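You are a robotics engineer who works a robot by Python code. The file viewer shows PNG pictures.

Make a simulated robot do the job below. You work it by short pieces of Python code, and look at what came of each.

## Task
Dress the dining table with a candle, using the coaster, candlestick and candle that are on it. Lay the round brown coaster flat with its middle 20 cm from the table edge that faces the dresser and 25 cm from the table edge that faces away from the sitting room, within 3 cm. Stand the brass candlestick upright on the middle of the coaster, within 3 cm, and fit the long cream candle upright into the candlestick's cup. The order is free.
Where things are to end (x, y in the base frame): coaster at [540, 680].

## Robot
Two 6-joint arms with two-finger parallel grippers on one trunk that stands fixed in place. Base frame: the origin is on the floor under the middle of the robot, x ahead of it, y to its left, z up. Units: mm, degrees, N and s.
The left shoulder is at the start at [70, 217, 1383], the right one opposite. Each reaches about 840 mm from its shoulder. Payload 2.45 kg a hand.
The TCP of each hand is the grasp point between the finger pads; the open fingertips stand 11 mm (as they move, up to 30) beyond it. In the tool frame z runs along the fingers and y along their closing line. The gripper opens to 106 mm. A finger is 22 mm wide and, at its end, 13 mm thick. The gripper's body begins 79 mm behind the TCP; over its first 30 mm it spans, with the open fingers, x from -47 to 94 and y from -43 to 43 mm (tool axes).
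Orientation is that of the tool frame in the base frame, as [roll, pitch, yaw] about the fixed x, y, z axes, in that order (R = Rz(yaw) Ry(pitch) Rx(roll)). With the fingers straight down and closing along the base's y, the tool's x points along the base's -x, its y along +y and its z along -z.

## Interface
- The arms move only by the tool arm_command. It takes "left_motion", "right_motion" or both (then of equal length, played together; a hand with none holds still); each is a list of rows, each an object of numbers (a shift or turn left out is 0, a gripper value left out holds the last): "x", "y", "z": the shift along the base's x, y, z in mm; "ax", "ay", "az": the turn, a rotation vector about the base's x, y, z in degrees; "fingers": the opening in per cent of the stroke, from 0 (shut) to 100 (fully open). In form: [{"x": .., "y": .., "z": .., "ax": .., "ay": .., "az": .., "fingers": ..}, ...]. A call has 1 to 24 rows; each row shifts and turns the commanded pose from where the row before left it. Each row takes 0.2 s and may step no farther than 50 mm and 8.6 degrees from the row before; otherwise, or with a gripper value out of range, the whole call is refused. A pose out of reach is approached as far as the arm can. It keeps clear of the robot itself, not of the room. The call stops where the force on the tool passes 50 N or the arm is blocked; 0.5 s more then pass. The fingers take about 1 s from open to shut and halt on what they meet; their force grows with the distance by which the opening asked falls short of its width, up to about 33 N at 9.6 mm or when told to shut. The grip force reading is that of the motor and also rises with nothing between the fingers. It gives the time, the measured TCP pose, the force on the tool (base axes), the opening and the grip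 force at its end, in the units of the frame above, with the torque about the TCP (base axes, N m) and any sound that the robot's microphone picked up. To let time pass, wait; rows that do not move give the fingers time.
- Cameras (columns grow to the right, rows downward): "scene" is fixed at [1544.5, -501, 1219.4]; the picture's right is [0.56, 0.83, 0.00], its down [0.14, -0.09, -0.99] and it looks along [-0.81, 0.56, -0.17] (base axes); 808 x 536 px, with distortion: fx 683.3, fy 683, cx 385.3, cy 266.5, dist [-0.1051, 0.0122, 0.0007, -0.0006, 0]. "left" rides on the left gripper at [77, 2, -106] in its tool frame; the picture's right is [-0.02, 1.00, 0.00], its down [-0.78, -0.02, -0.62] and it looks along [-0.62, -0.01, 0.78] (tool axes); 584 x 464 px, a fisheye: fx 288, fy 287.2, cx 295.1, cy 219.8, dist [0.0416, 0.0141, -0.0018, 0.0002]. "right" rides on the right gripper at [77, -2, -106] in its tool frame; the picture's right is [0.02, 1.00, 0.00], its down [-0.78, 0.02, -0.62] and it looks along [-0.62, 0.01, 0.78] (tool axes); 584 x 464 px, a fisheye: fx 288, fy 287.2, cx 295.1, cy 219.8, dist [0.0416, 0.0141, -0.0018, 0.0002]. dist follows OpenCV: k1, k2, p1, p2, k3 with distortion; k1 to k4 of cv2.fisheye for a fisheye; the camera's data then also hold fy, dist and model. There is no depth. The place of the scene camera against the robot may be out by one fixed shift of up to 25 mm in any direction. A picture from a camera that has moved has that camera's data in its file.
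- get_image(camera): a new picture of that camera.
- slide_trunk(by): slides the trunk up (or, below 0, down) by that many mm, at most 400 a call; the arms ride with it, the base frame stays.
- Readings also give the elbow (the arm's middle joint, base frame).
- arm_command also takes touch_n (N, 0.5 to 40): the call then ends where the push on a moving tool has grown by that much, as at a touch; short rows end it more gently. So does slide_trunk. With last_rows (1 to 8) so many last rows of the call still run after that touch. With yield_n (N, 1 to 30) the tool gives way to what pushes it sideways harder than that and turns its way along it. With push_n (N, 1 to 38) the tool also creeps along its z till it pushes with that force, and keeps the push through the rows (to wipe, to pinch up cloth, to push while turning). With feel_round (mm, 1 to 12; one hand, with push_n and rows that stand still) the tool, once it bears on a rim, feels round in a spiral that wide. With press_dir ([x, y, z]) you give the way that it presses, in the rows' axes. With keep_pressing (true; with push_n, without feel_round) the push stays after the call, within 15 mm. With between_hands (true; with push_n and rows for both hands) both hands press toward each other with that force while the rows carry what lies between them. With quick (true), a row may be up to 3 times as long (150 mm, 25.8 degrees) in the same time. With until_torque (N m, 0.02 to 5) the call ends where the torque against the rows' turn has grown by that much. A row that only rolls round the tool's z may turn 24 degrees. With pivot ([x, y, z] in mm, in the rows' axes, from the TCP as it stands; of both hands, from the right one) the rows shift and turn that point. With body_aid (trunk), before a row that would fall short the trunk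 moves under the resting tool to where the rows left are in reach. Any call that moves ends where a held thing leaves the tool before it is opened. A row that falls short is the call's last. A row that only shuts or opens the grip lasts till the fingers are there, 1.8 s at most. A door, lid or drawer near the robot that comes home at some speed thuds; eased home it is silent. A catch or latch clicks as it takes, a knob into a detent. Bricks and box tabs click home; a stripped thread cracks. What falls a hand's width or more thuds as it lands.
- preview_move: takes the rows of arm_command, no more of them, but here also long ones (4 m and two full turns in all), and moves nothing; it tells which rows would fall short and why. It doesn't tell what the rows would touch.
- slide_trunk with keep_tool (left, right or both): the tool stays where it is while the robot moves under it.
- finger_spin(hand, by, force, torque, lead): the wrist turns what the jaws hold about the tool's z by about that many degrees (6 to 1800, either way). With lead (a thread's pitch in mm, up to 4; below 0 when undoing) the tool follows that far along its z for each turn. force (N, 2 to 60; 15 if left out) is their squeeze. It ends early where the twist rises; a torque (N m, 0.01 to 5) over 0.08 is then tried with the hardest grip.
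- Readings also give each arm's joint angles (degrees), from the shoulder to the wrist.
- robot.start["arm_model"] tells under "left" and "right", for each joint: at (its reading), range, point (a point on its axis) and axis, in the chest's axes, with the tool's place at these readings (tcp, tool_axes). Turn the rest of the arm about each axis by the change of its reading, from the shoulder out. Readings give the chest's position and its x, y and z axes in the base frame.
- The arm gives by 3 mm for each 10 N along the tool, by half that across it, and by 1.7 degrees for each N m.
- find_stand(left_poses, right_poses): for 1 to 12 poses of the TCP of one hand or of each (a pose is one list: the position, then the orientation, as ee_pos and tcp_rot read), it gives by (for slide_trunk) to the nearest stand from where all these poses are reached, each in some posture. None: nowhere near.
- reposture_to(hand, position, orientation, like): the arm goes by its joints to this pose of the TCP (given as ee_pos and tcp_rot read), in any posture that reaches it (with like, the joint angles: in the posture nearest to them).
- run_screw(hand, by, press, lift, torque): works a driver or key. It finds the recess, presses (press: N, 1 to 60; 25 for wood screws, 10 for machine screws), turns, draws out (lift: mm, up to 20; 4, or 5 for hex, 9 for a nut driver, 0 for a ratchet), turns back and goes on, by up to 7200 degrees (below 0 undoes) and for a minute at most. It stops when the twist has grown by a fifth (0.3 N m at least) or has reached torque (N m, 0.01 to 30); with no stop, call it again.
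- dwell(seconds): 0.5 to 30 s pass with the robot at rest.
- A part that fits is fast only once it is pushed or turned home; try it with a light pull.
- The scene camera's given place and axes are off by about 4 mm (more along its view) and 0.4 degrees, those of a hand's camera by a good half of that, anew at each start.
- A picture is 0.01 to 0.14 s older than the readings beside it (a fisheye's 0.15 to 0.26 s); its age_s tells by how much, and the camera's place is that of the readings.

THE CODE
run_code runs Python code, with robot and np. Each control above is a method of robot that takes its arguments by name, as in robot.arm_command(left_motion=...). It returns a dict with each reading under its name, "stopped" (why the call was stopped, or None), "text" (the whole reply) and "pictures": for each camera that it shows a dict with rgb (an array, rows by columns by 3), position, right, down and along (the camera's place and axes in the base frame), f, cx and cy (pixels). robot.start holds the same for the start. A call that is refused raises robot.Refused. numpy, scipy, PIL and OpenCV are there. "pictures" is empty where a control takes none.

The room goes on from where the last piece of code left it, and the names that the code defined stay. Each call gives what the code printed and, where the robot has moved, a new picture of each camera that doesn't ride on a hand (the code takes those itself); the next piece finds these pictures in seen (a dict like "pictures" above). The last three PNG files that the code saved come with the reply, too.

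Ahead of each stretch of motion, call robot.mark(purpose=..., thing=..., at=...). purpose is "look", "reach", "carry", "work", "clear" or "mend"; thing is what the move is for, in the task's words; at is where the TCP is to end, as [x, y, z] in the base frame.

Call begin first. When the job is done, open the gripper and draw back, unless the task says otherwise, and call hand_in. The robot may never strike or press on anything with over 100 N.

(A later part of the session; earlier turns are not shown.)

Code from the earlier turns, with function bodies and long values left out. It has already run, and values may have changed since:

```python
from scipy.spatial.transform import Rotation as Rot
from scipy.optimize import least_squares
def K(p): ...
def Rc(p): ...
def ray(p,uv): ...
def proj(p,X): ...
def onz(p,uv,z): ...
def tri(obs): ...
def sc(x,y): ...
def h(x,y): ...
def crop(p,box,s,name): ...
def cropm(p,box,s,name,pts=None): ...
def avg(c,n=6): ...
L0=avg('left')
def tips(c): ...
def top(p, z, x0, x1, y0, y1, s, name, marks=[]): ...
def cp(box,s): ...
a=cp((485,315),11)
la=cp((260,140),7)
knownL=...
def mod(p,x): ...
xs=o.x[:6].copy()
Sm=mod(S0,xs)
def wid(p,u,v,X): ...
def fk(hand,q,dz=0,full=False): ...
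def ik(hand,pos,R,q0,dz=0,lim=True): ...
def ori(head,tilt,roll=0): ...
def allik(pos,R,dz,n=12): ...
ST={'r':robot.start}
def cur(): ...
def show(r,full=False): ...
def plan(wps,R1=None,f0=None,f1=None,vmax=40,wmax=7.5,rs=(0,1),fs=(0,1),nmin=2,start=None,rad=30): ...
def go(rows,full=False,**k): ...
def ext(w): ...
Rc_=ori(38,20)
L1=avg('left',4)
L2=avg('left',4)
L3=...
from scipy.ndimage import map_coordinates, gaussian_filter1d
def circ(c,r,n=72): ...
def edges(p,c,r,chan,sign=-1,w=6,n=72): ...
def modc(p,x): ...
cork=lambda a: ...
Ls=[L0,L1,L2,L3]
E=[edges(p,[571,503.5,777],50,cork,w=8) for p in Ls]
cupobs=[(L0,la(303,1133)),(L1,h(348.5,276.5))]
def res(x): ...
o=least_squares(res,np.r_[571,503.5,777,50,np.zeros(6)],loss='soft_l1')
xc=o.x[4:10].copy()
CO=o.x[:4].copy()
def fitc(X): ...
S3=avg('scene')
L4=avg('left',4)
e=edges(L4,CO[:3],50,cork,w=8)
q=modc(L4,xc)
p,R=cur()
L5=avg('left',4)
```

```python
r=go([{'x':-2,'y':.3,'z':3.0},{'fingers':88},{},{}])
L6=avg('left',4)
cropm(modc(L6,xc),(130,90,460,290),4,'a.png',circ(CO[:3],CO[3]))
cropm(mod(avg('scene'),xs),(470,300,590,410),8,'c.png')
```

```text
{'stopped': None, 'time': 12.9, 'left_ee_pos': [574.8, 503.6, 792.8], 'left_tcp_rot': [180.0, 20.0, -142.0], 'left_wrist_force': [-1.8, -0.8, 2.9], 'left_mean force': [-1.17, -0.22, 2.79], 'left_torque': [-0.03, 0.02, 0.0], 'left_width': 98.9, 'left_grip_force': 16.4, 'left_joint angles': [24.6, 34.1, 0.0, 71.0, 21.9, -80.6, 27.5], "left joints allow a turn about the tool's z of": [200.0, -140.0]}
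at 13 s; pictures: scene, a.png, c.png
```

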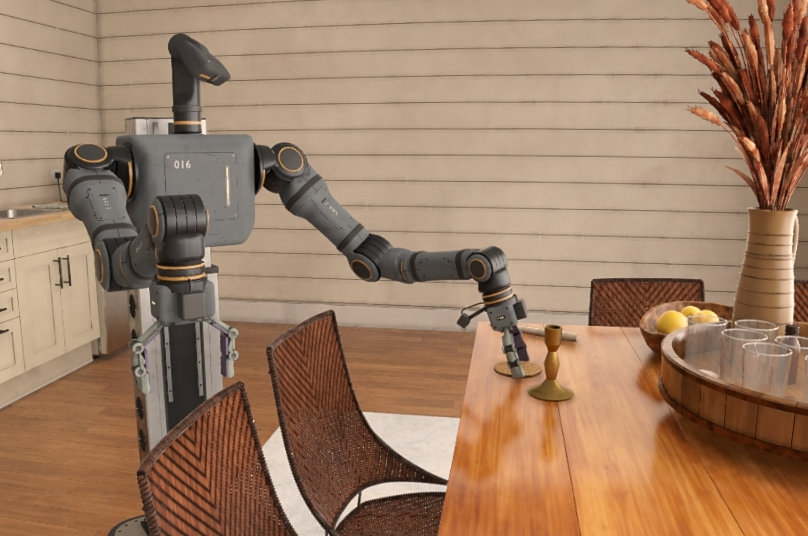

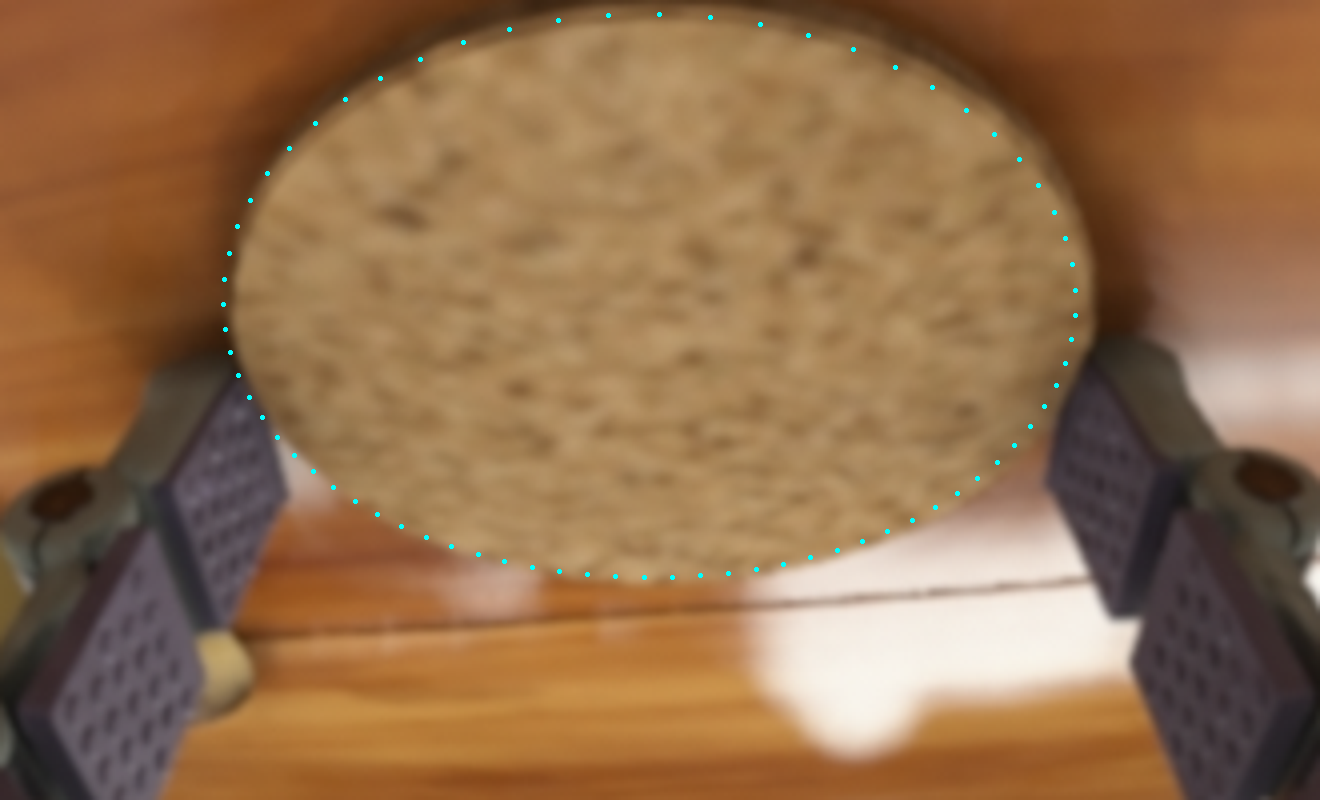

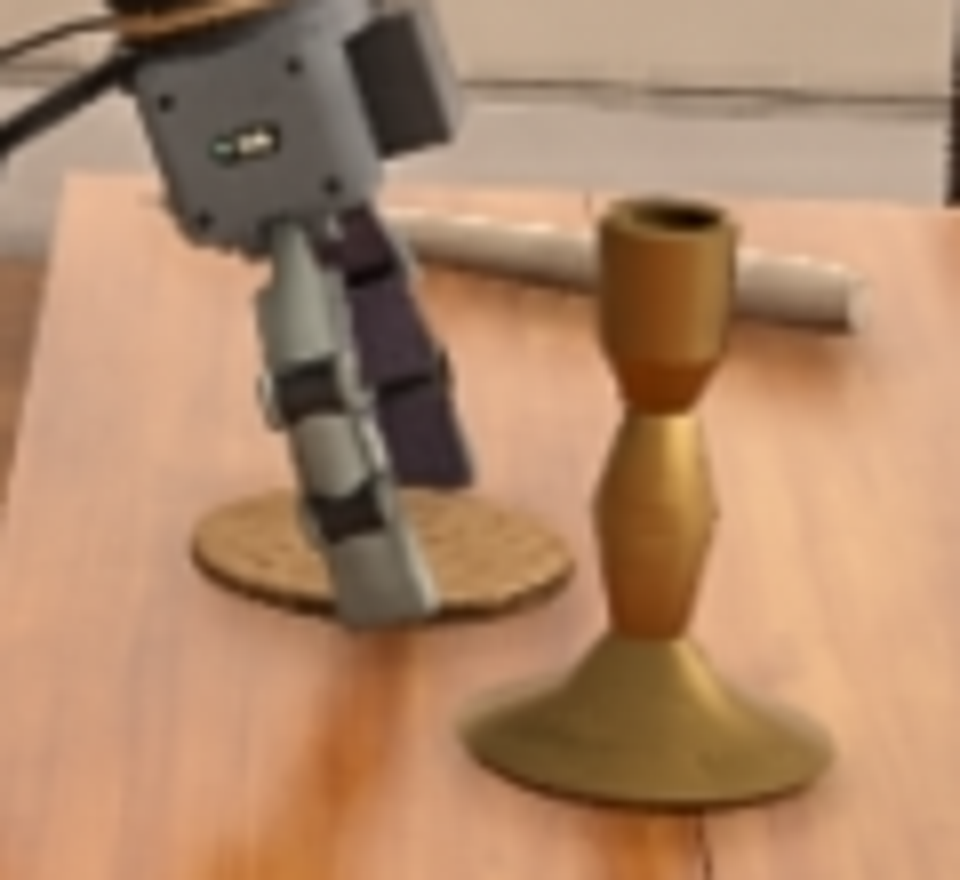

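```python
p,R=cur()
tg=np.array([539.5,680.5,793.3])
rows=plan([p+[0,0,30],tg+[0,0,30],tg+[0,0,5]],ori(44,20),vmax=30,rad=25)
pv=robot.preview_move(left_motion=rows+[{'z':-8}])['text'];print(len(rows),pv)
if 'every row' in pv:
    robot.mark(purpose='carry',thing='coaster',at=tg.tolist())
    r=go(rows)
    L7=avg('left',4)
    cropm(modc(L7,xc),(0,0,584,400),2,'a.png',circ([538,680,784],50))
    cropm(mod(avg('scene'),xs),(480,270,640,410),7,'c.png')
```

```text
10 every row is in reach
{'stopped': None, 'time': 15.3, 'left_ee_pos': [539.9, 682.2, 796.0], 'left_tcp_rot': [-179.9, 20.1, -136.1], 'left_wrist_force': [0.3, -0.8, -0.1], 'left_torque': [0.06, 0.0, -0.02], 'left_width': 98.9, 'left_grip_force': 16.4, 'left_joint angles': [42.6, 44.9, 0.0, 32.6, 28.8, -65.6, 8.0], "left joints allow a turn about the tool's z of": [180.0, -160.0]}
at 15 s; pictures: scene, a.png, c.png
```

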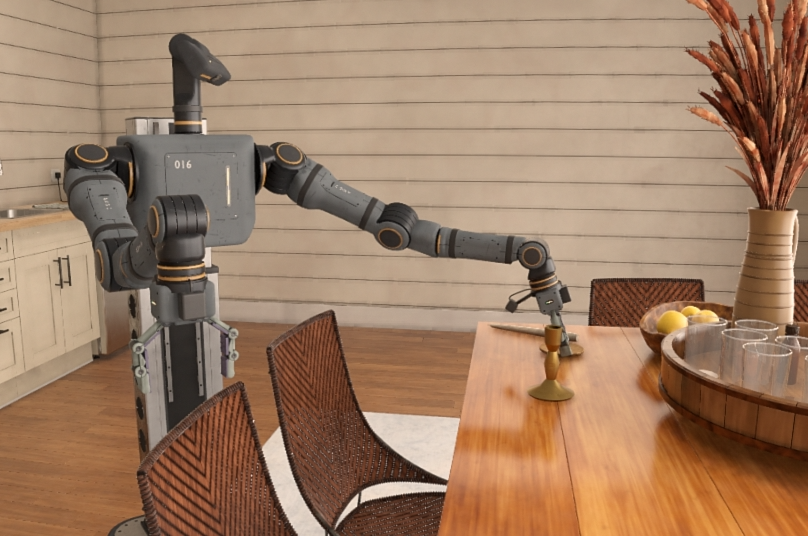

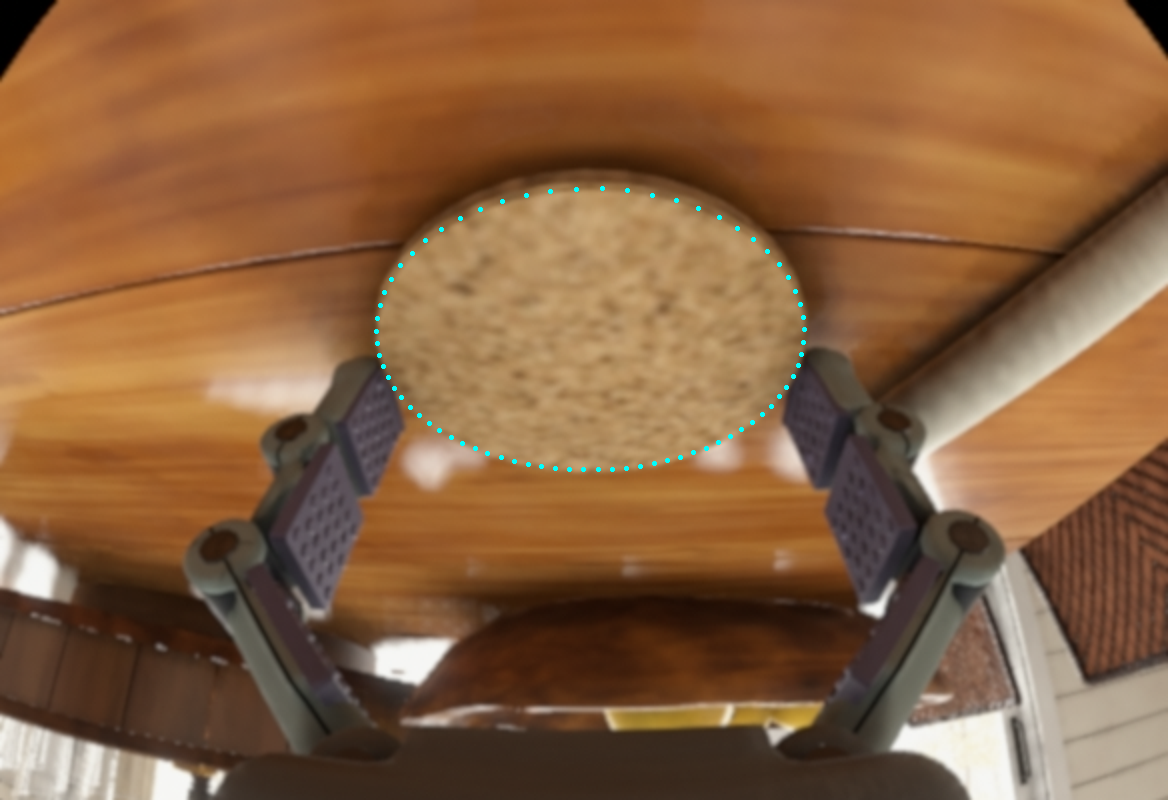

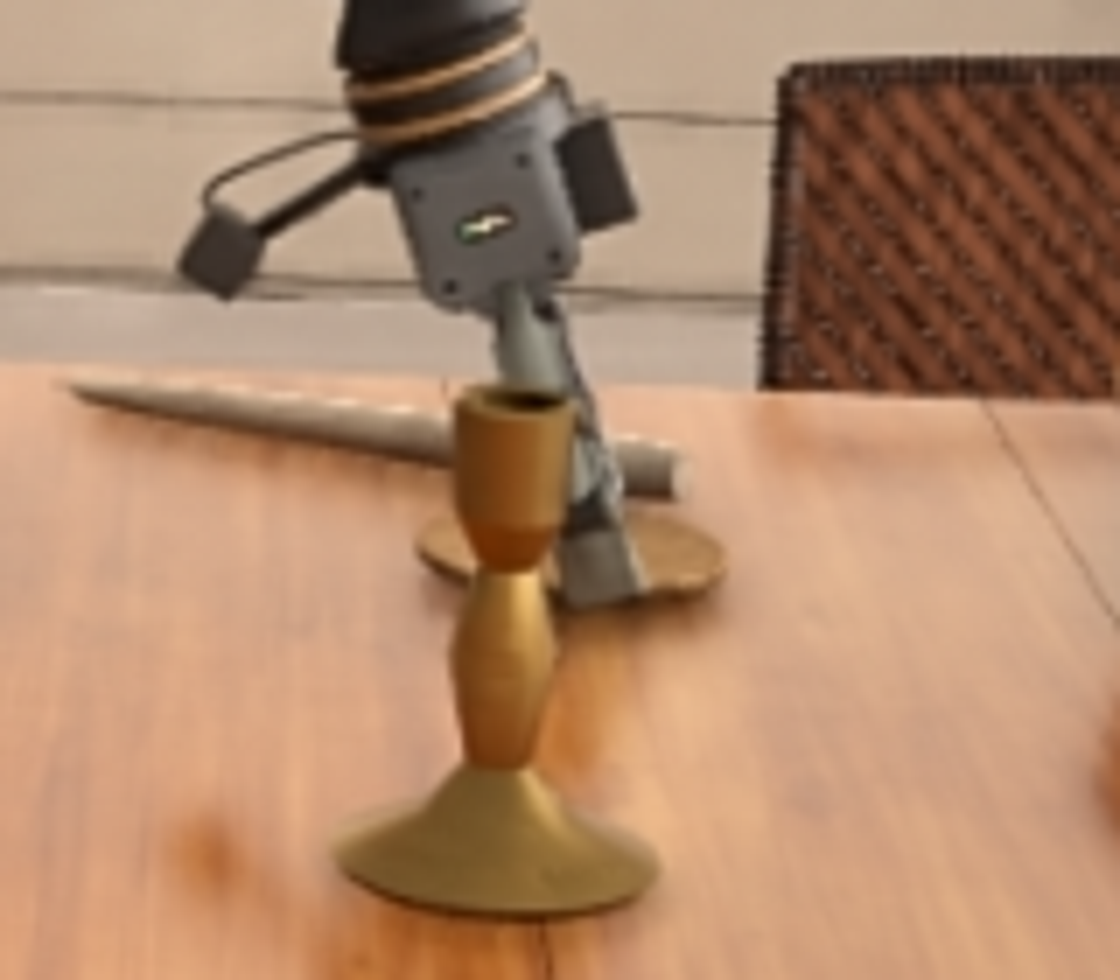

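```python
cup,err=tri([(modc(p,xc),u) for p,u in cupobs]+[(modc(L2,xc),h(283,422))]);print(cup,err)
brass=lambda a:a[...,1]-.7*a[...,0]
for p in (L0,L1,L2):
    q=modc(p,xc);print(fitc(onz(q,edges(q,[709,452,777],44,brass,w=6),777)))
r=go([{'z':-1.0}]*8,touch_n=2.5)
```

```text
[710.14 449.9  903.54] [np.float64(2.3257752651827093), np.float64(2.2898400051462553), np.float64(4.569160212355975)]
(array([708.72, 450.46,  44.44]), np.float64(3.847170891148337))
(array([709.51, 451.39,  44.89]), np.float64(3.5881676450699036))
(array([708.52, 450.95,  44.05]), np.float64(3.296007602224054))
{'stopped': "stopped in row 6 (left hand): the force on the tool changed by as much as was asked; the commanded pose now lies on the row's line, as far along as the tool got", 'time': 17.1, 'left_ee_pos': [541.5, 681.8, 792.5], 'left_tcp_rot': [-180.0, 20.0, -136.2], 'left_wrist_force': [-0.6, 1.0, 1.2], 'left_torque': [0.06, 0.08, -0.01], 'left_width': 98.9, 'left_grip_force': 16.7, 'left_joint angles': [43.9, 44.3, 0.0, 30.5, 28.0, -64.5, 7.3], "left joints allow a turn about the tool's z of": [180.0, -160.0]}
at 17 s; pictures: scene
```

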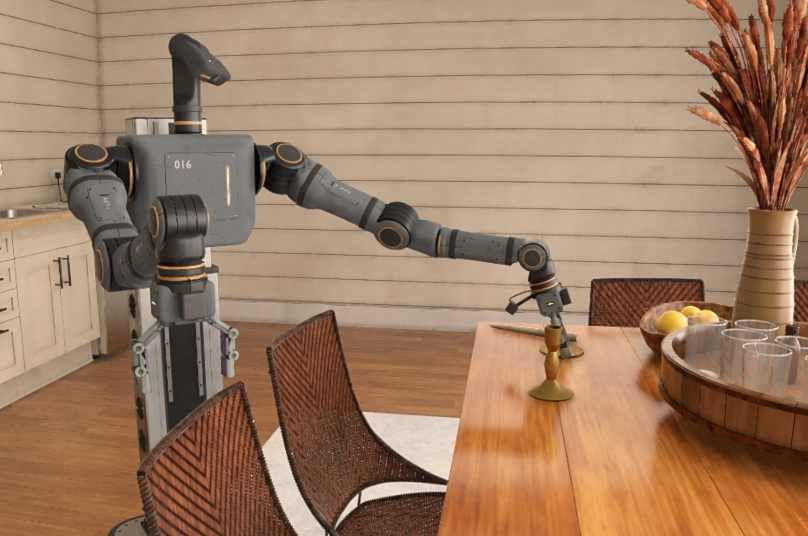

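```python
p,R=cur()
Rs=ori(22,30)
gs=np.array([709.5,451.3,890])-Rs@[0,0,14]
pre=gs-Rs@[0,0,55]
rows=plan([p+[-3,-3,70],[615,505,965],pre],Rs,100,65,vmax=45,rs=(.12,.9),fs=(.3,.9),rad=50)
print(gs,pre,len(rows),robot.preview_move(left_motion=rows)['text'])
robot.mark(purpose='clear',thing='coaster',at=p.tolist())
go([{'fingers':100}])
assert ST['r']['left_width']>104
robot.mark(purpose='reach',thing='candlestick',at=gs.tolist())
r=go(rows)
L8=avg('left',4)
cropm(modc(L8,xc),(140,0,440,330),3,'a.png',np.r_[circ([709.5,451.3,905],16,16),circ([709.5,451.3,777],44,24)])
cropm(mod(avg('scene'),xs),(480,270,640,410),7,'c.png',circ([540,680,779.5],50,24))
```

```text
[703.01 448.68 902.12] [677.51 438.38 949.76] 11 every row is in reach
{'stopped': None, 'time': 18.1, 'left_ee_pos': [541.3, 681.4, 792.4], 'left_tcp_rot': [-179.9, 20.0, -136.1], 'left_wrist_force': [-0.4, 0.1, 0.6], 'left_mean force': [-0.27, 0.11, 0.49], 'left_torque': [0.0, -0.04, 0.01], 'left_width': 106.1, 'left_grip_force': 0.2, 'left_joint angles': [43.7, 44.4, 0.0, 30.7, 28.0, -64.7, 7.4], "left joints allow a turn about the tool's z of": [180.0, -160.0]}
{'stopped': None, 'time': 20.7, 'left_ee_pos': [676.7, 436.3, 951.3], 'left_tcp_rot': [179.9, 30.0, -157.8], 'left_wrist_force': [0.7, -0.1, 0.2], 'left_torque': [0.0, 0.0, -0.02], 'left_width': 68.7, 'left_grip_force': 0.0, 'left_joint angles': [44.4, 24.8, 0.0, 72.1, 12.8, -88.5, 12.2], "left joints allow a turn about the tool's z of": [180.0, -160.0]}
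at 21 s; pictures: scene, a.png, c.png
```

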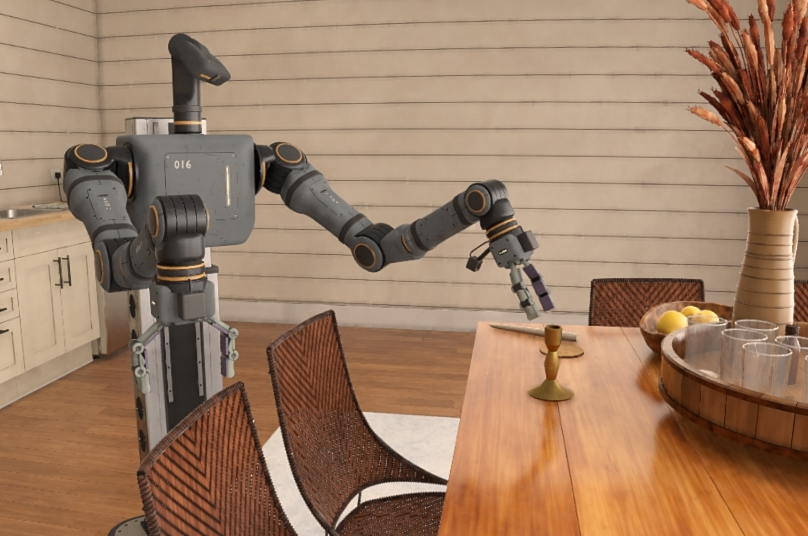

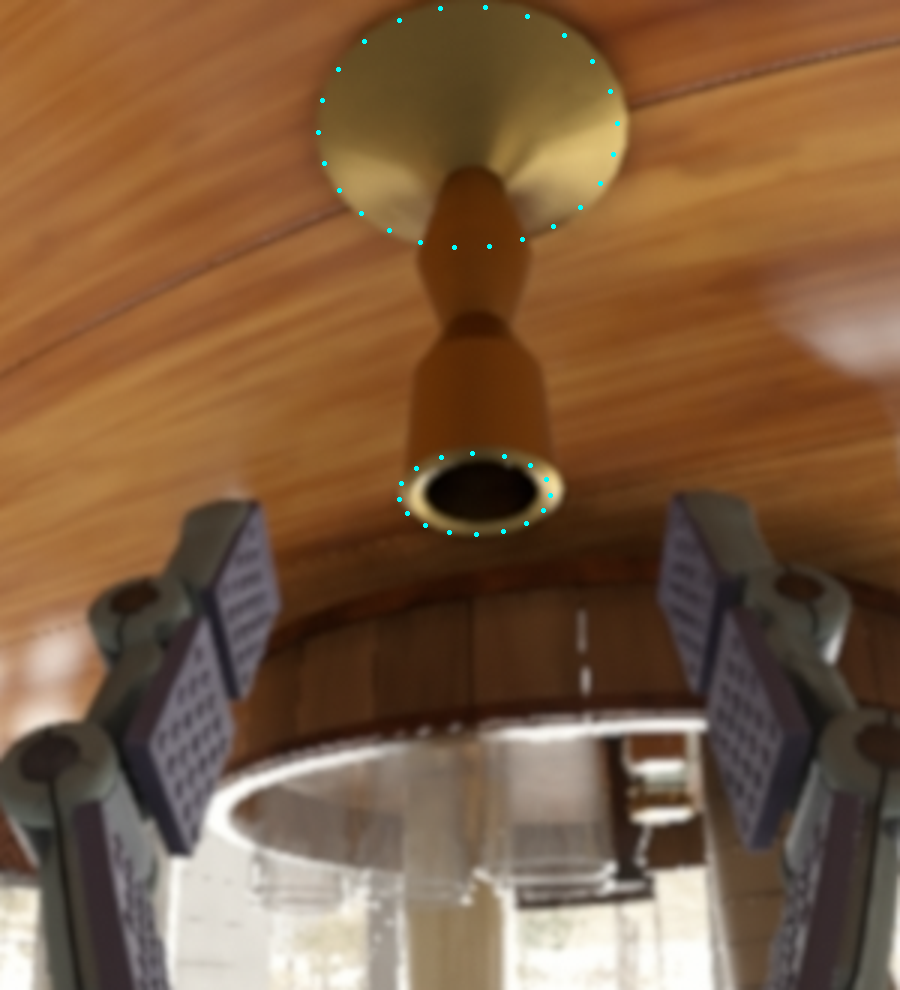

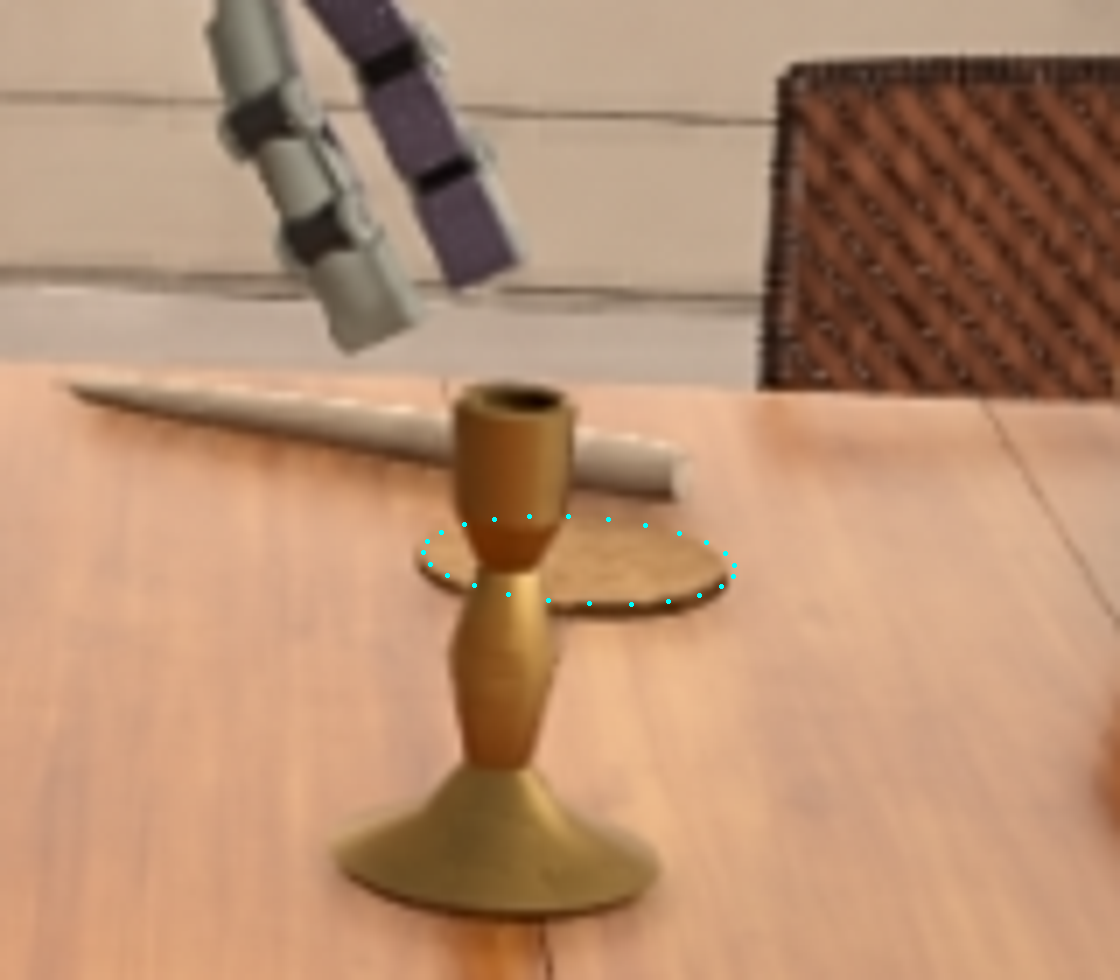

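```python
cs=np.array([708.8,452.5])
gs=np.r_[cs,890]-Rs@[0,0,14]
rows=plan([gs],Rs,65,48,vmax=22)+[{},{'fingers':20},{},{}]
r=go(rows)
L9=avg('left',4)
cropm(modc(L9,xc),(170,0,420,330),3,'a.png',np.r_[circ([*cs,905],17,16),circ([*cs,777],45,24)])
cropm(mod(avg('scene'),xs),(480,270,640,410),7,'c.png')
```

```text
{'stopped': None, 'time': 23.1, 'left_ee_pos': [702.1, 451.5, 900.2], 'left_tcp_rot': [-179.9, 29.6, -158.3], 'left_wrist_force': [-0.1, -1.1, -0.3], 'left_mean force': [-0.12, -0.25, -0.2], 'left_torque': [0.03, 0.03, 0.03], 'left_width': 31.2, 'left_grip_force': 30.5, 'left_joint angles': [47.2, 23.2, 0.0, 58.3, 11.7, -77.7, 9.0], "left joints allow a turn about the tool's z of": [180.0, -160.0]}
at 23 s; pictures: scene, a.png, c.png
```

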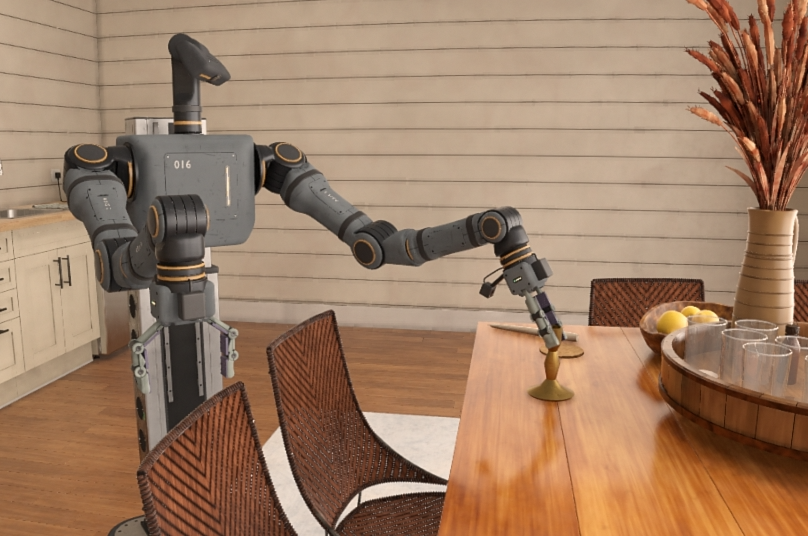

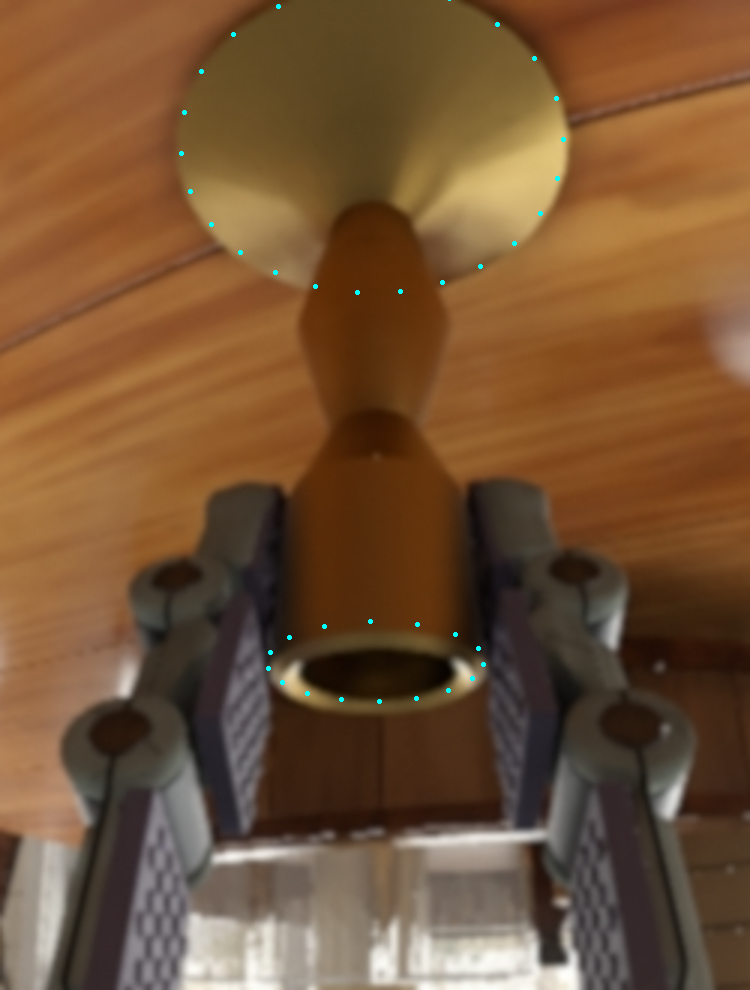

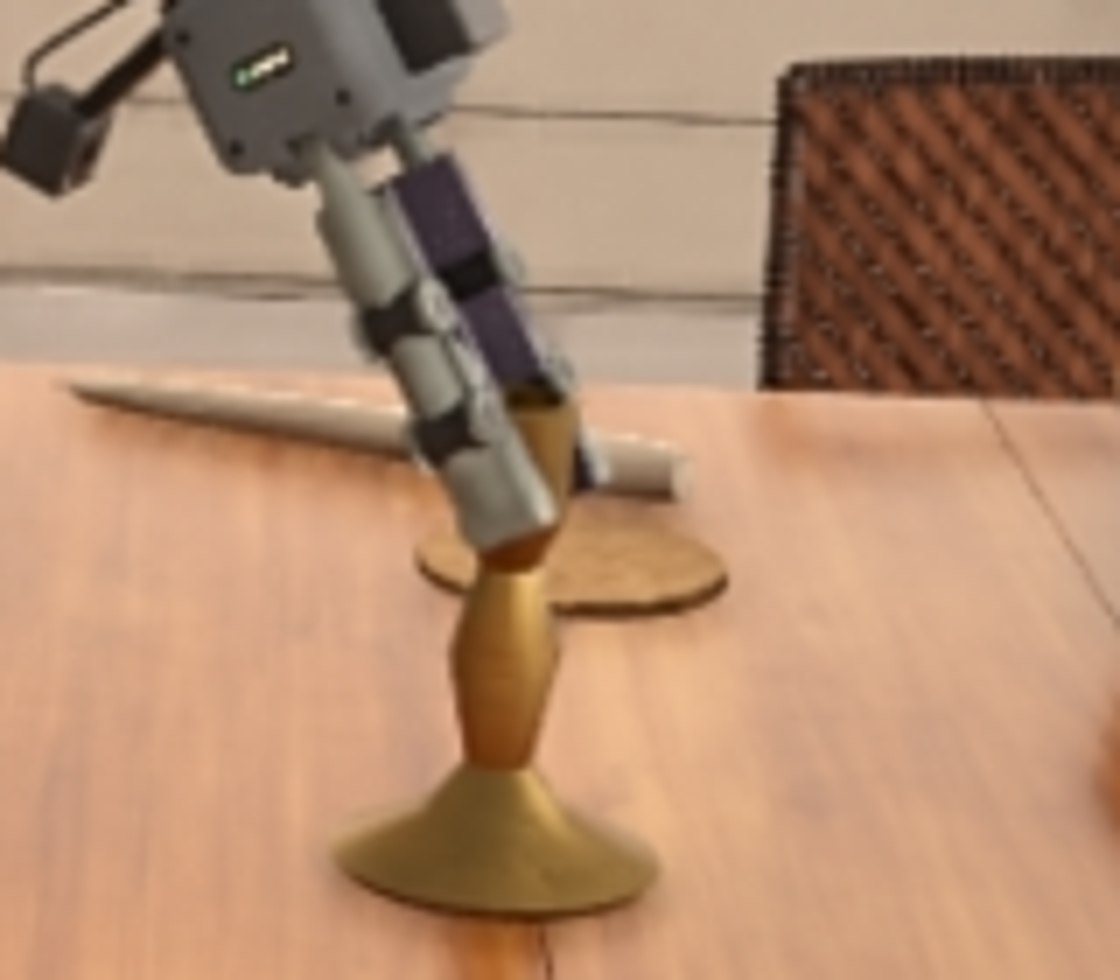

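```python
p,R=cur()
Rz=Rot.from_euler('z',20,degrees=True).as_matrix()
off=np.r_[cs,775.3]-p; cup_t=R.T@(np.r_[cs,906.5]-p)
tg=np.array([539,680.3,779.6])-Rz@off
rows=plan([p+[0,0,40],tg+[0,0,36],tg+[0,0,8]],Rz@R,vmax=35,rad=30)
print(tg,len(rows),robot.preview_move(left_motion=rows)['text'])
robot.mark(purpose='carry',thing='candlestick',at=tg.tolist())
r=go(rows)
L10=avg('left',4)
cropm(modc(L10,xc),(170,0,420,330),3,'a.png',np.r_[circ([539,680.3,779.6],50,24)])
cropm(mod(avg('scene'),xs),(500,250,620,380),8,'c.png')
```

```text
[533.05 677.07 904.5 ] 12 every row is in reach
{'stopped': 'stopped in row 9 (left hand): the held thing left the tool; the commanded pose is now the measured one', 'time': 25.4, 'left_ee_pos': [571.7, 623.7, 943.2], 'left_tcp_rot': [-179.5, 29.9, -143.3], 'left_wrist_force': [0.8, -0.2, -0.7], 'left_torque': [-0.01, 0.01, -0.02], 'left_width': 21.0, 'left_grip_force': 0.0, 'left_joint angles': [30.3, 53.4, 0.0, 71.8, 36.8, -80.1, 20.4], "left joints allow a turn about the tool's z of": [190.0, -150.0]}
at 25 s; pictures: scene, a.png, c.png
```

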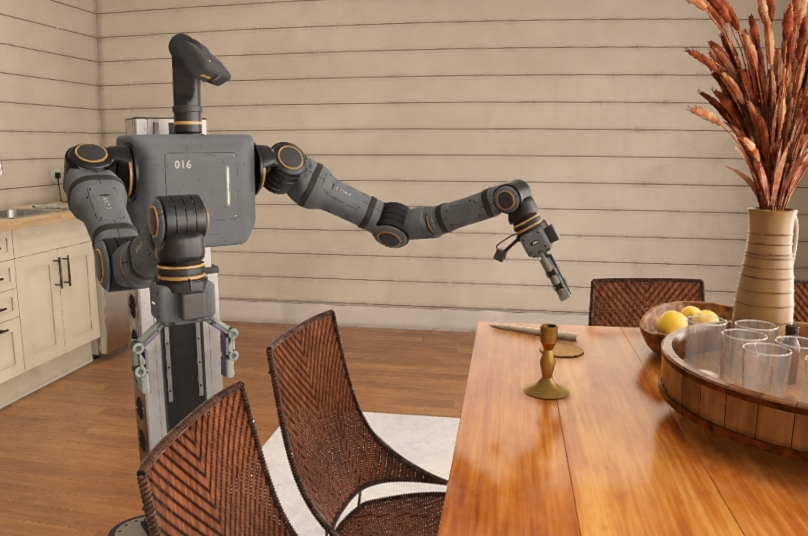

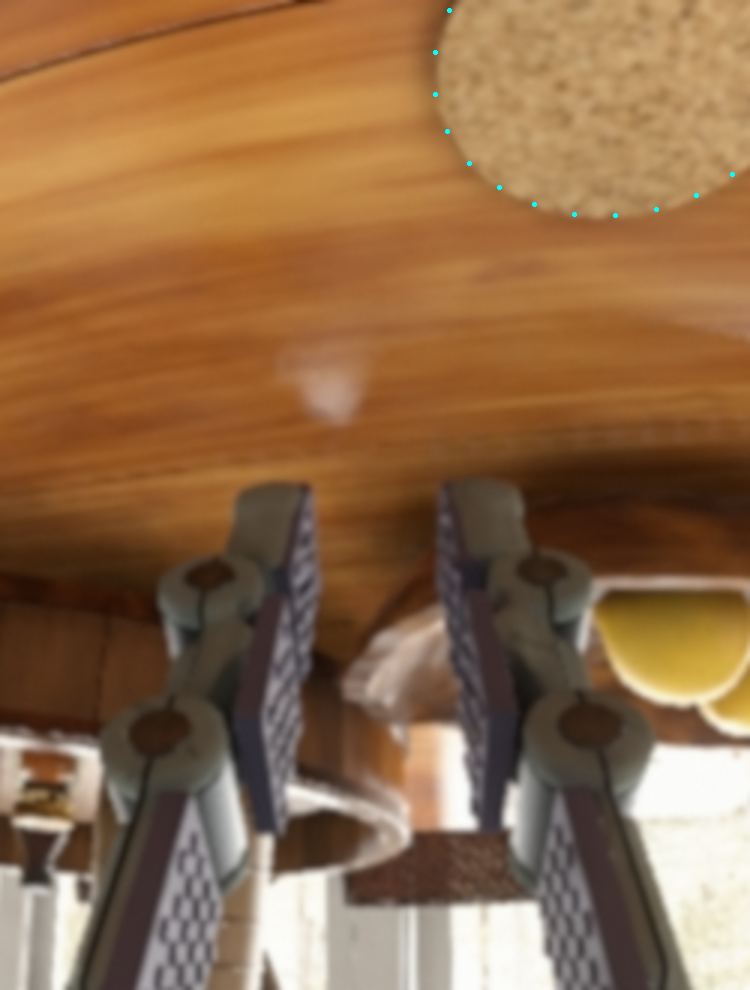

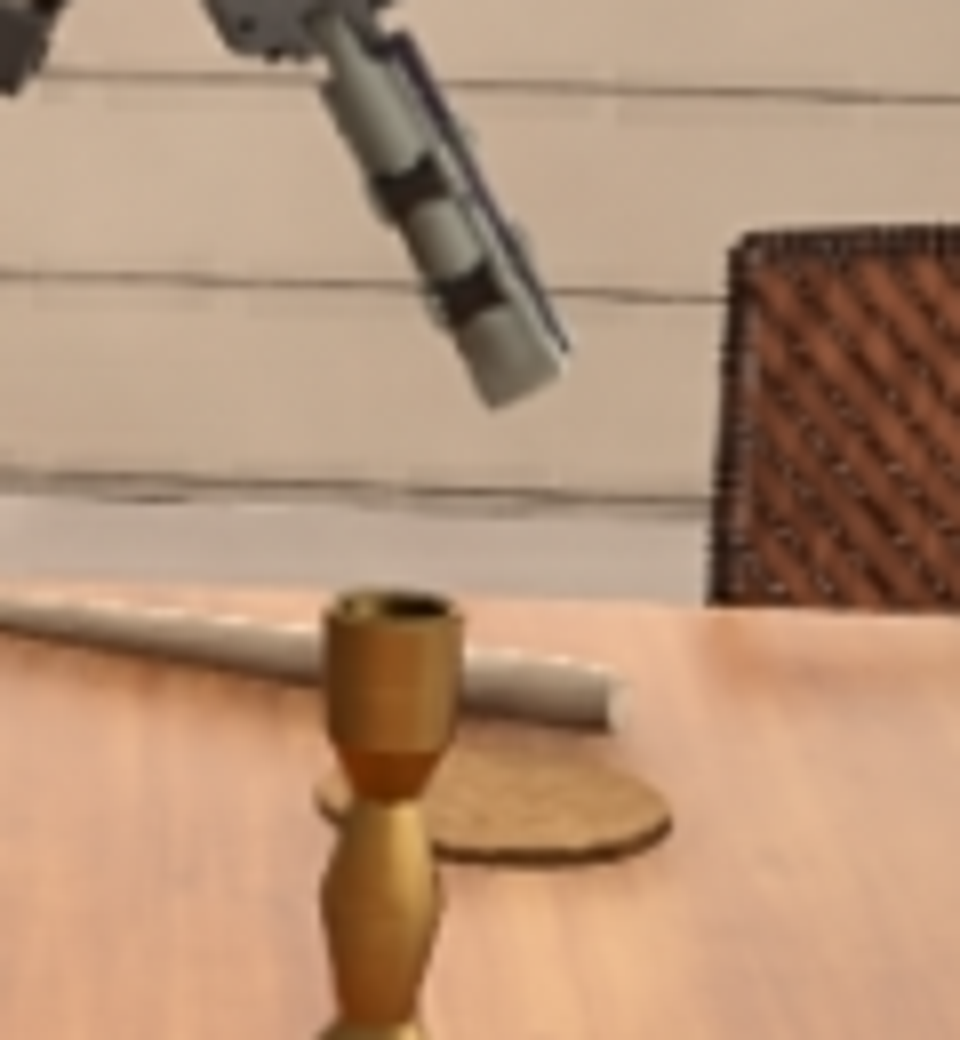

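```python
print(r['text'])
S10=avg('scene',8)
cropm(S10,(485,315,585,410),11,'a.png')
crop(L10,(0,0,584,464),2,'b.png')
```

```text
time: 25.4
left_ee_pos: [571.7, 623.7, 943.2]
left_tcp_rot: [-179.5, 29.9, -143.3]
left_wrist_force: [0.8, -0.2, -0.7]
left_torque: [-0.01, 0.01, -0.02]
left_width: 21.0
left_grip_force: 0.0
left_joint angles: [30.3, 53.4, 0.0, 71.8, 36.8, -80.1, 20.4]
left_elbow: [186.8, 456.1, 1043.9]
right_ee_pos: [639.9, -216.6, 923.5]
right_tcp_rot: [-179.9, 0.0, 180.0]
right_wrist_force: [-0.7, -0.4, 0.2]
right_torque: [-0.01, 0.01, -0.01]
right_width: 106.0
right_grip_force: 0.1
right_joint angles: [54.6, 0.1, 0.0, 59.0, 0.0, -113.6, -0.1]
right_elbow: [328.0, -216.8, 1034.7]
left joints allow a turn about the tool's z of: [190.0, -150.0]
trunk travel left (down, up): [-656.0, 284.0]
chest position: [3.9, 1.4, 1187.2]
chest axes: [[1.0, -0.0001, -0.0038], [0.0001, 1.0, -0.0011], [0.0038, 0.0011, 1.0]]
stopped in row 9 (left hand): the held thing left the tool; the commanded pose is now the measured one
at 25 s; pictures: a.png, b.png
```

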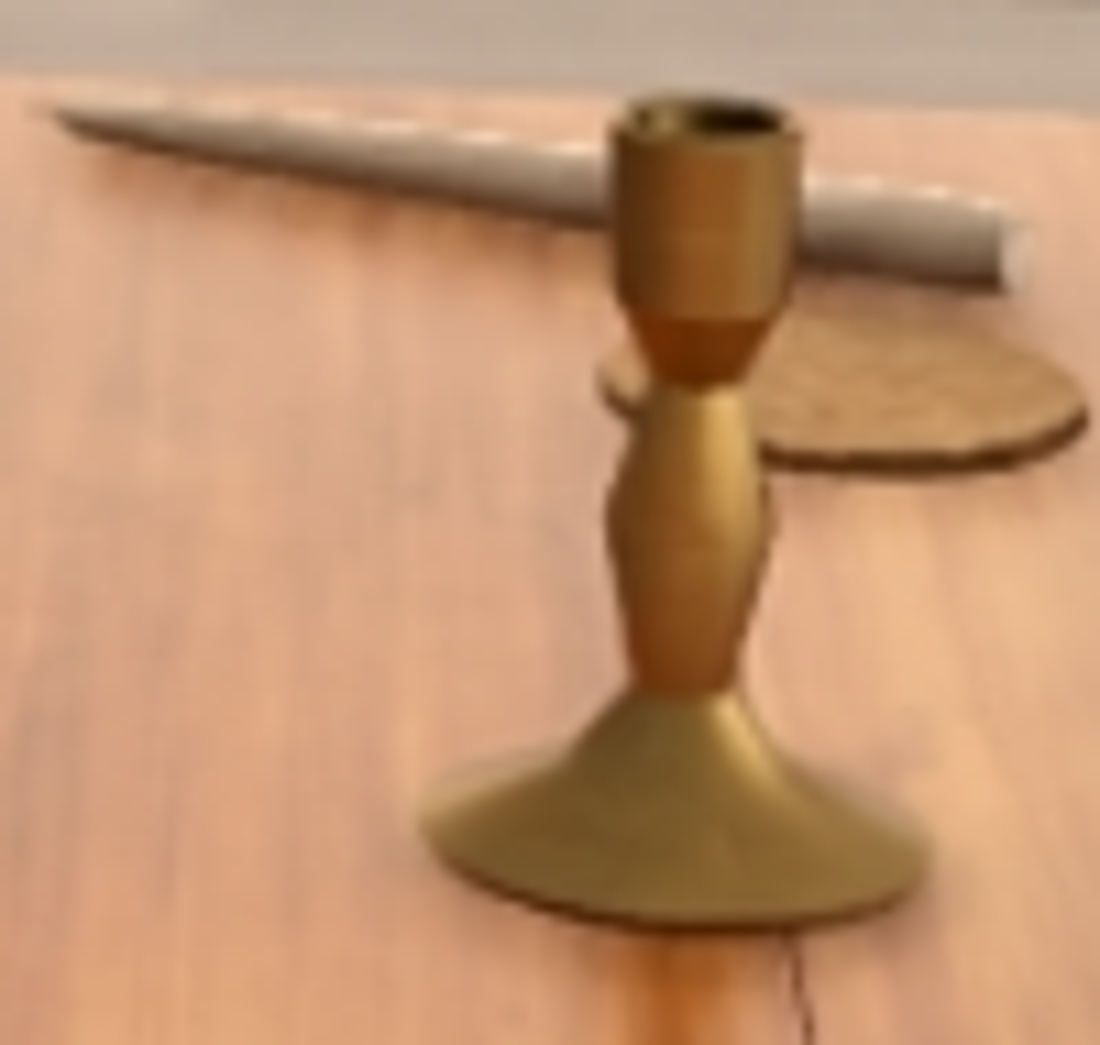

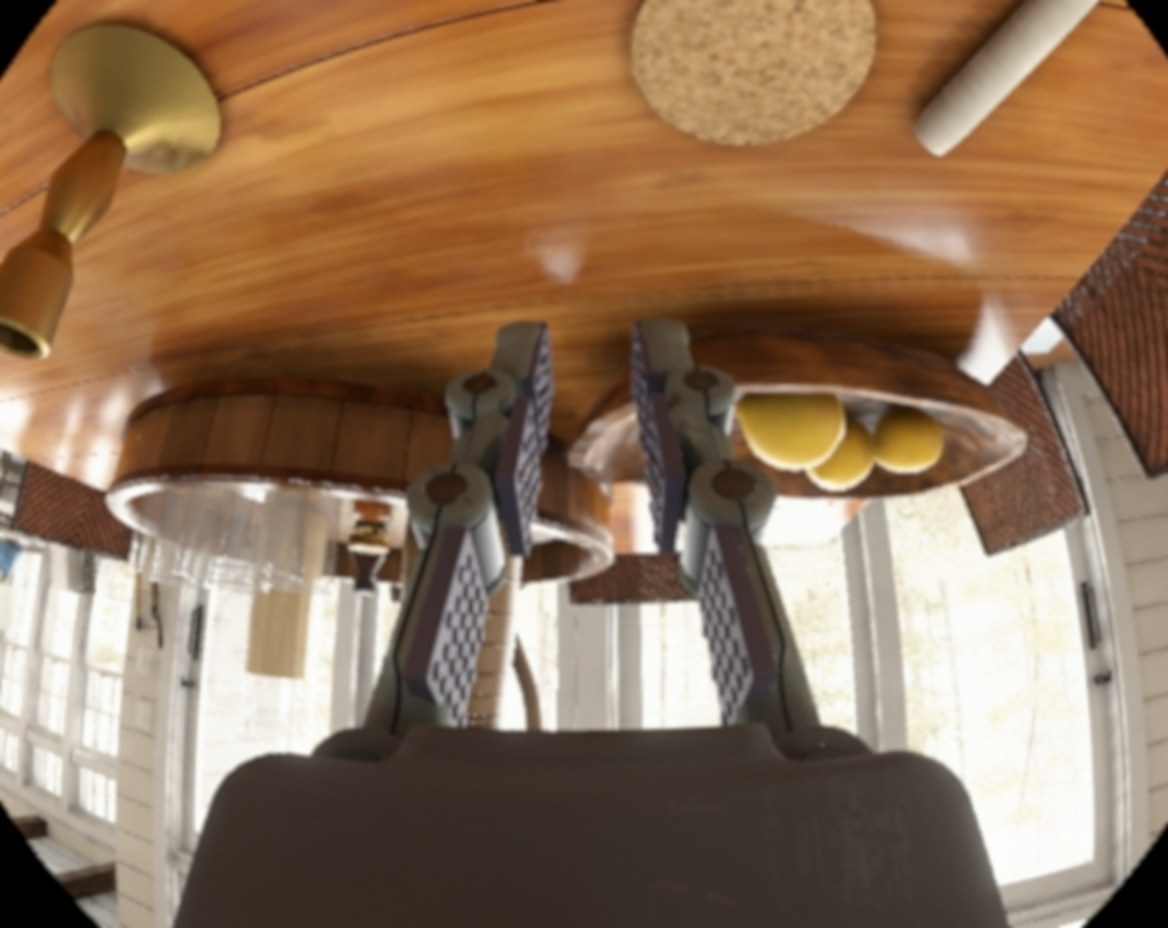

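```python
q=modc(L10,xc)
print('base',fitc(onz(q,[h(*u) for u in[(52,70),(75,32),(120,25),(170,44),(210,85),(220,125),(205,160),(165,172),(62,108)]],777)))
print('cup',onz(q,[h(17,339)],906.5), onz(Sm,[a(708,119)],906.5)-onz(Sm,[a(756,130)],906.5)+np.r_[cs,0])
print(onz(Sm,[a(677,838)],777)-onz(Sm,[a(726,855)],777)+np.r_[cs,0])
cs2=np.array([694.5,455.5])
def hz(u,v,c):
    d=ray(Sm,[u,v]);m=d.mean(0);t=np.linalg.norm(c-Sm['position'][:2])/np.linalg.norm(m[:2])
    return Sm['position'][2]+m[2]*t, np.linalg.norm(d[0]-d[1])*t
for n,u,v in[('top',(612,117),(803,124)),('cupbot',(613,292),(793,300)),('neck',(652,382),(742,386)),('bulge',(605,505),(775,513)),('low',(633,683),(735,688)),('base',(418,825),(937,853))]:
    print(n,np.array(hz(a(*u),a(*v),cs2)))
dz=-200
for tilt in(60,70,75,85):
    for roll in(0,180):
        for hd,hd2 in((22,45),(35,60),(50,75)):
            print(tilt,roll,hd,[ (x.round(),fk('left',x,dz,True)[2][3].round()) for x in allik(np.r_[cs2,862]-ori(hd,tilt)@[0,0,14],ori(hd,tilt,roll),dz,6) if x[5]<0],[x.round() for x in allik(np.r_[539,680,866]-ori(hd2,tilt)@[0,0,14],ori(hd2,tilt,roll),dz,6) if x[5]<0])
```

```text
base (array([698.5 , 451.27,  45.33]), np.float64(0.5482486543916967))
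cup [[696.05 454.99 906.5 ]] [[698.97 451.51   0.  ]]
[[697.92 452.08   0.  ]]
top [903.04  32.13]
cupbot [872.    30.42]
neck [856.29  15.25]
bulge [833.86  28.91]
low [801.95  17.43]
base [773.87  89.1 ]
60 0 22 [(array([ 19.,  26.,   0.,  81.,   2., -45.,  26.]), array([189., 347., 941.]))] [array([ -8.,  63.,   0.,  85.,   8., -42.,  70.])]
60 0 35 [(array([ 23.,  18.,   0.,  79., -18., -52.,  40.]), array([211., 312., 937.]))] [array([  5.,  51.,   0.,  82.,  -4., -59.,  70.])]
60 0 50 [(array([ 30.,  11.,   0.,  70., -36., -60.,  55.]), array([245., 276., 947.]))] [array([ 18.,  40.,   0.,  73., -18., -71.,  72.])]
60 180 22 [(array([  19.,   26.,    0.,   81.,    2.,  -45., -154.]), array([189., 347., 941.]))] [array([  -8.,   63.,    0.,   85.,    8.,  -42., -110.])]
60 180 35 [(array([  23.,   18.,    0.,   79.,  -18.,  -52., -140.]), array([211., 312., 937.]))] [array([   5.,   50.,    0.,   82.,   -4.,  -59., -110.])]
60 180 50 [(array([  30.,   11.,    0.,   70.,  -36.,  -60., -125.]), array([245., 276., 947.]))] [array([  18.,   40.,    0.,   73.,  -18.,  -71., -108.])]
70 0 22 [(array([ 15.,  24.,   0.,  81., -10., -32.,  36.]), array([171., 342., 931.]))] [array([-10.,  59.,   0.,  84., -14., -39.,  85.])]
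70 0 35 [(array([ 19.,  17.,   0.,  78., -32., -42.,  51.]), array([194., 304., 926.]))] [array([  3.,  47.,   0.,  81., -21., -55.,  79.])]
70 0 50 [(array([ 27.,   9.,   0.,  69., -51., -53.,  65.]), array([232., 266., 936.]))] [array([ 16.,  36.,   0.,  72., -33., -66.,  80.])]
70 180 22 [(array([  15.,   24.,    0.,   81.,  -10.,  -32., -144.]), array([171., 341., 931.]))] [array([-10.,  59.,   0.,  84., -14., -39., -95.])]
70 180 35 [(array([  19.,   17.,    0.,   78.,  -32.,  -42., -129.]), array([194., 304., 926.]))] [array([   3.,   47.,    0.,   81.,  -21.,  -55., -101.])]
70 180 50 [(array([  27.,    9.,    0.,   69.,  -51.,  -53., -115.]), array([232., 266., 936.]))] [array([  16.,   36.,    0.,   72.,  -33.,  -66., -100.])]
75 0 22 [(array([ 13.,  24.,   0.,  80., -20., -26.,  45.]), array([166., 337., 927.]))] [array([ -9.,  56.,   0.,  83., -26., -38.,  93.])]
75 0 35 [(array([ 18.,  16.,   0.,  77., -42., -37.,  60.]), array([189., 300., 922.]))] [array([  3.,  44.,   0.,  80., -30., -53.,  85.])]
75 0 50 [(array([ 26.,   8.,   0.,  67., -60., -50.,  72.]), array([228., 262., 933.]))] [array([ 16.,  34.,   0.,  70., -41., -65.,  84.])]
75 180 22 [(array([  13.,   24.,    0.,   80.,  -20.,  -26., -135.]), array([166., 337., 927.]))] [array([ -9.,  56.,   0.,  83., -26., -38., -87.])]
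75 180 35 [(array([  18.,   16.,    0.,   77.,  -42.,  -37., -120.]), array([189., 300., 922.]))] [array([  3.,  44.,   0.,  80., -30., -53., -95.])]
75 180 50 [(array([  26.,    8.,    0.,   67.,  -60.,  -50., -108.]), array([228., 262., 933.]))] [array([ 16.,  34.,   0.,  70., -41., -64., -96.])]
85 0 22 [(array([ 12.,  21.,   0.,  74., -58., -17.,  80.]), array([163., 327., 921.]))] [array([ -7.,  49.,   0.,  78., -52., -36., 109.])]
85 0 35 [(array([ 17.,  14.,   0.,  71., -69., -31.,  84.]), array([186., 291., 918.]))] [array([  3.,  39.,   0.,  74., -51., -50.,  97.])]
85 0 50 [(array([ 25.,   7.,   0.,  61., -80., -46.,  90.]), array([227., 256., 932.]))] [array([ 16.,  31.,   0.,  64., -58., -61.,  95.])]
85 180 22 [(array([  12.,   21.,    0.,   74.,  -59.,  -17., -100.]), array([163., 327., 921.]))] [array([ -7.,  49.,   0.,  78., -52., -36., -71.])]
85 180 35 [(array([ 17.,  14.,   0.,  71., -69., -31., -96.]), array([186., 291., 918.]))] [array([  3.,  39.,   0.,  74., -51., -50., -83.])]
85 180 50 [(array([ 25.,   7.,   0.,  61., -80., -46., -90.]), array([227., 256., 932.]))] [array([ 16.,  31.,   0.,  64., -58., -61., -85.])]
at 25 s; pictures: none, as the robot has not moved
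```

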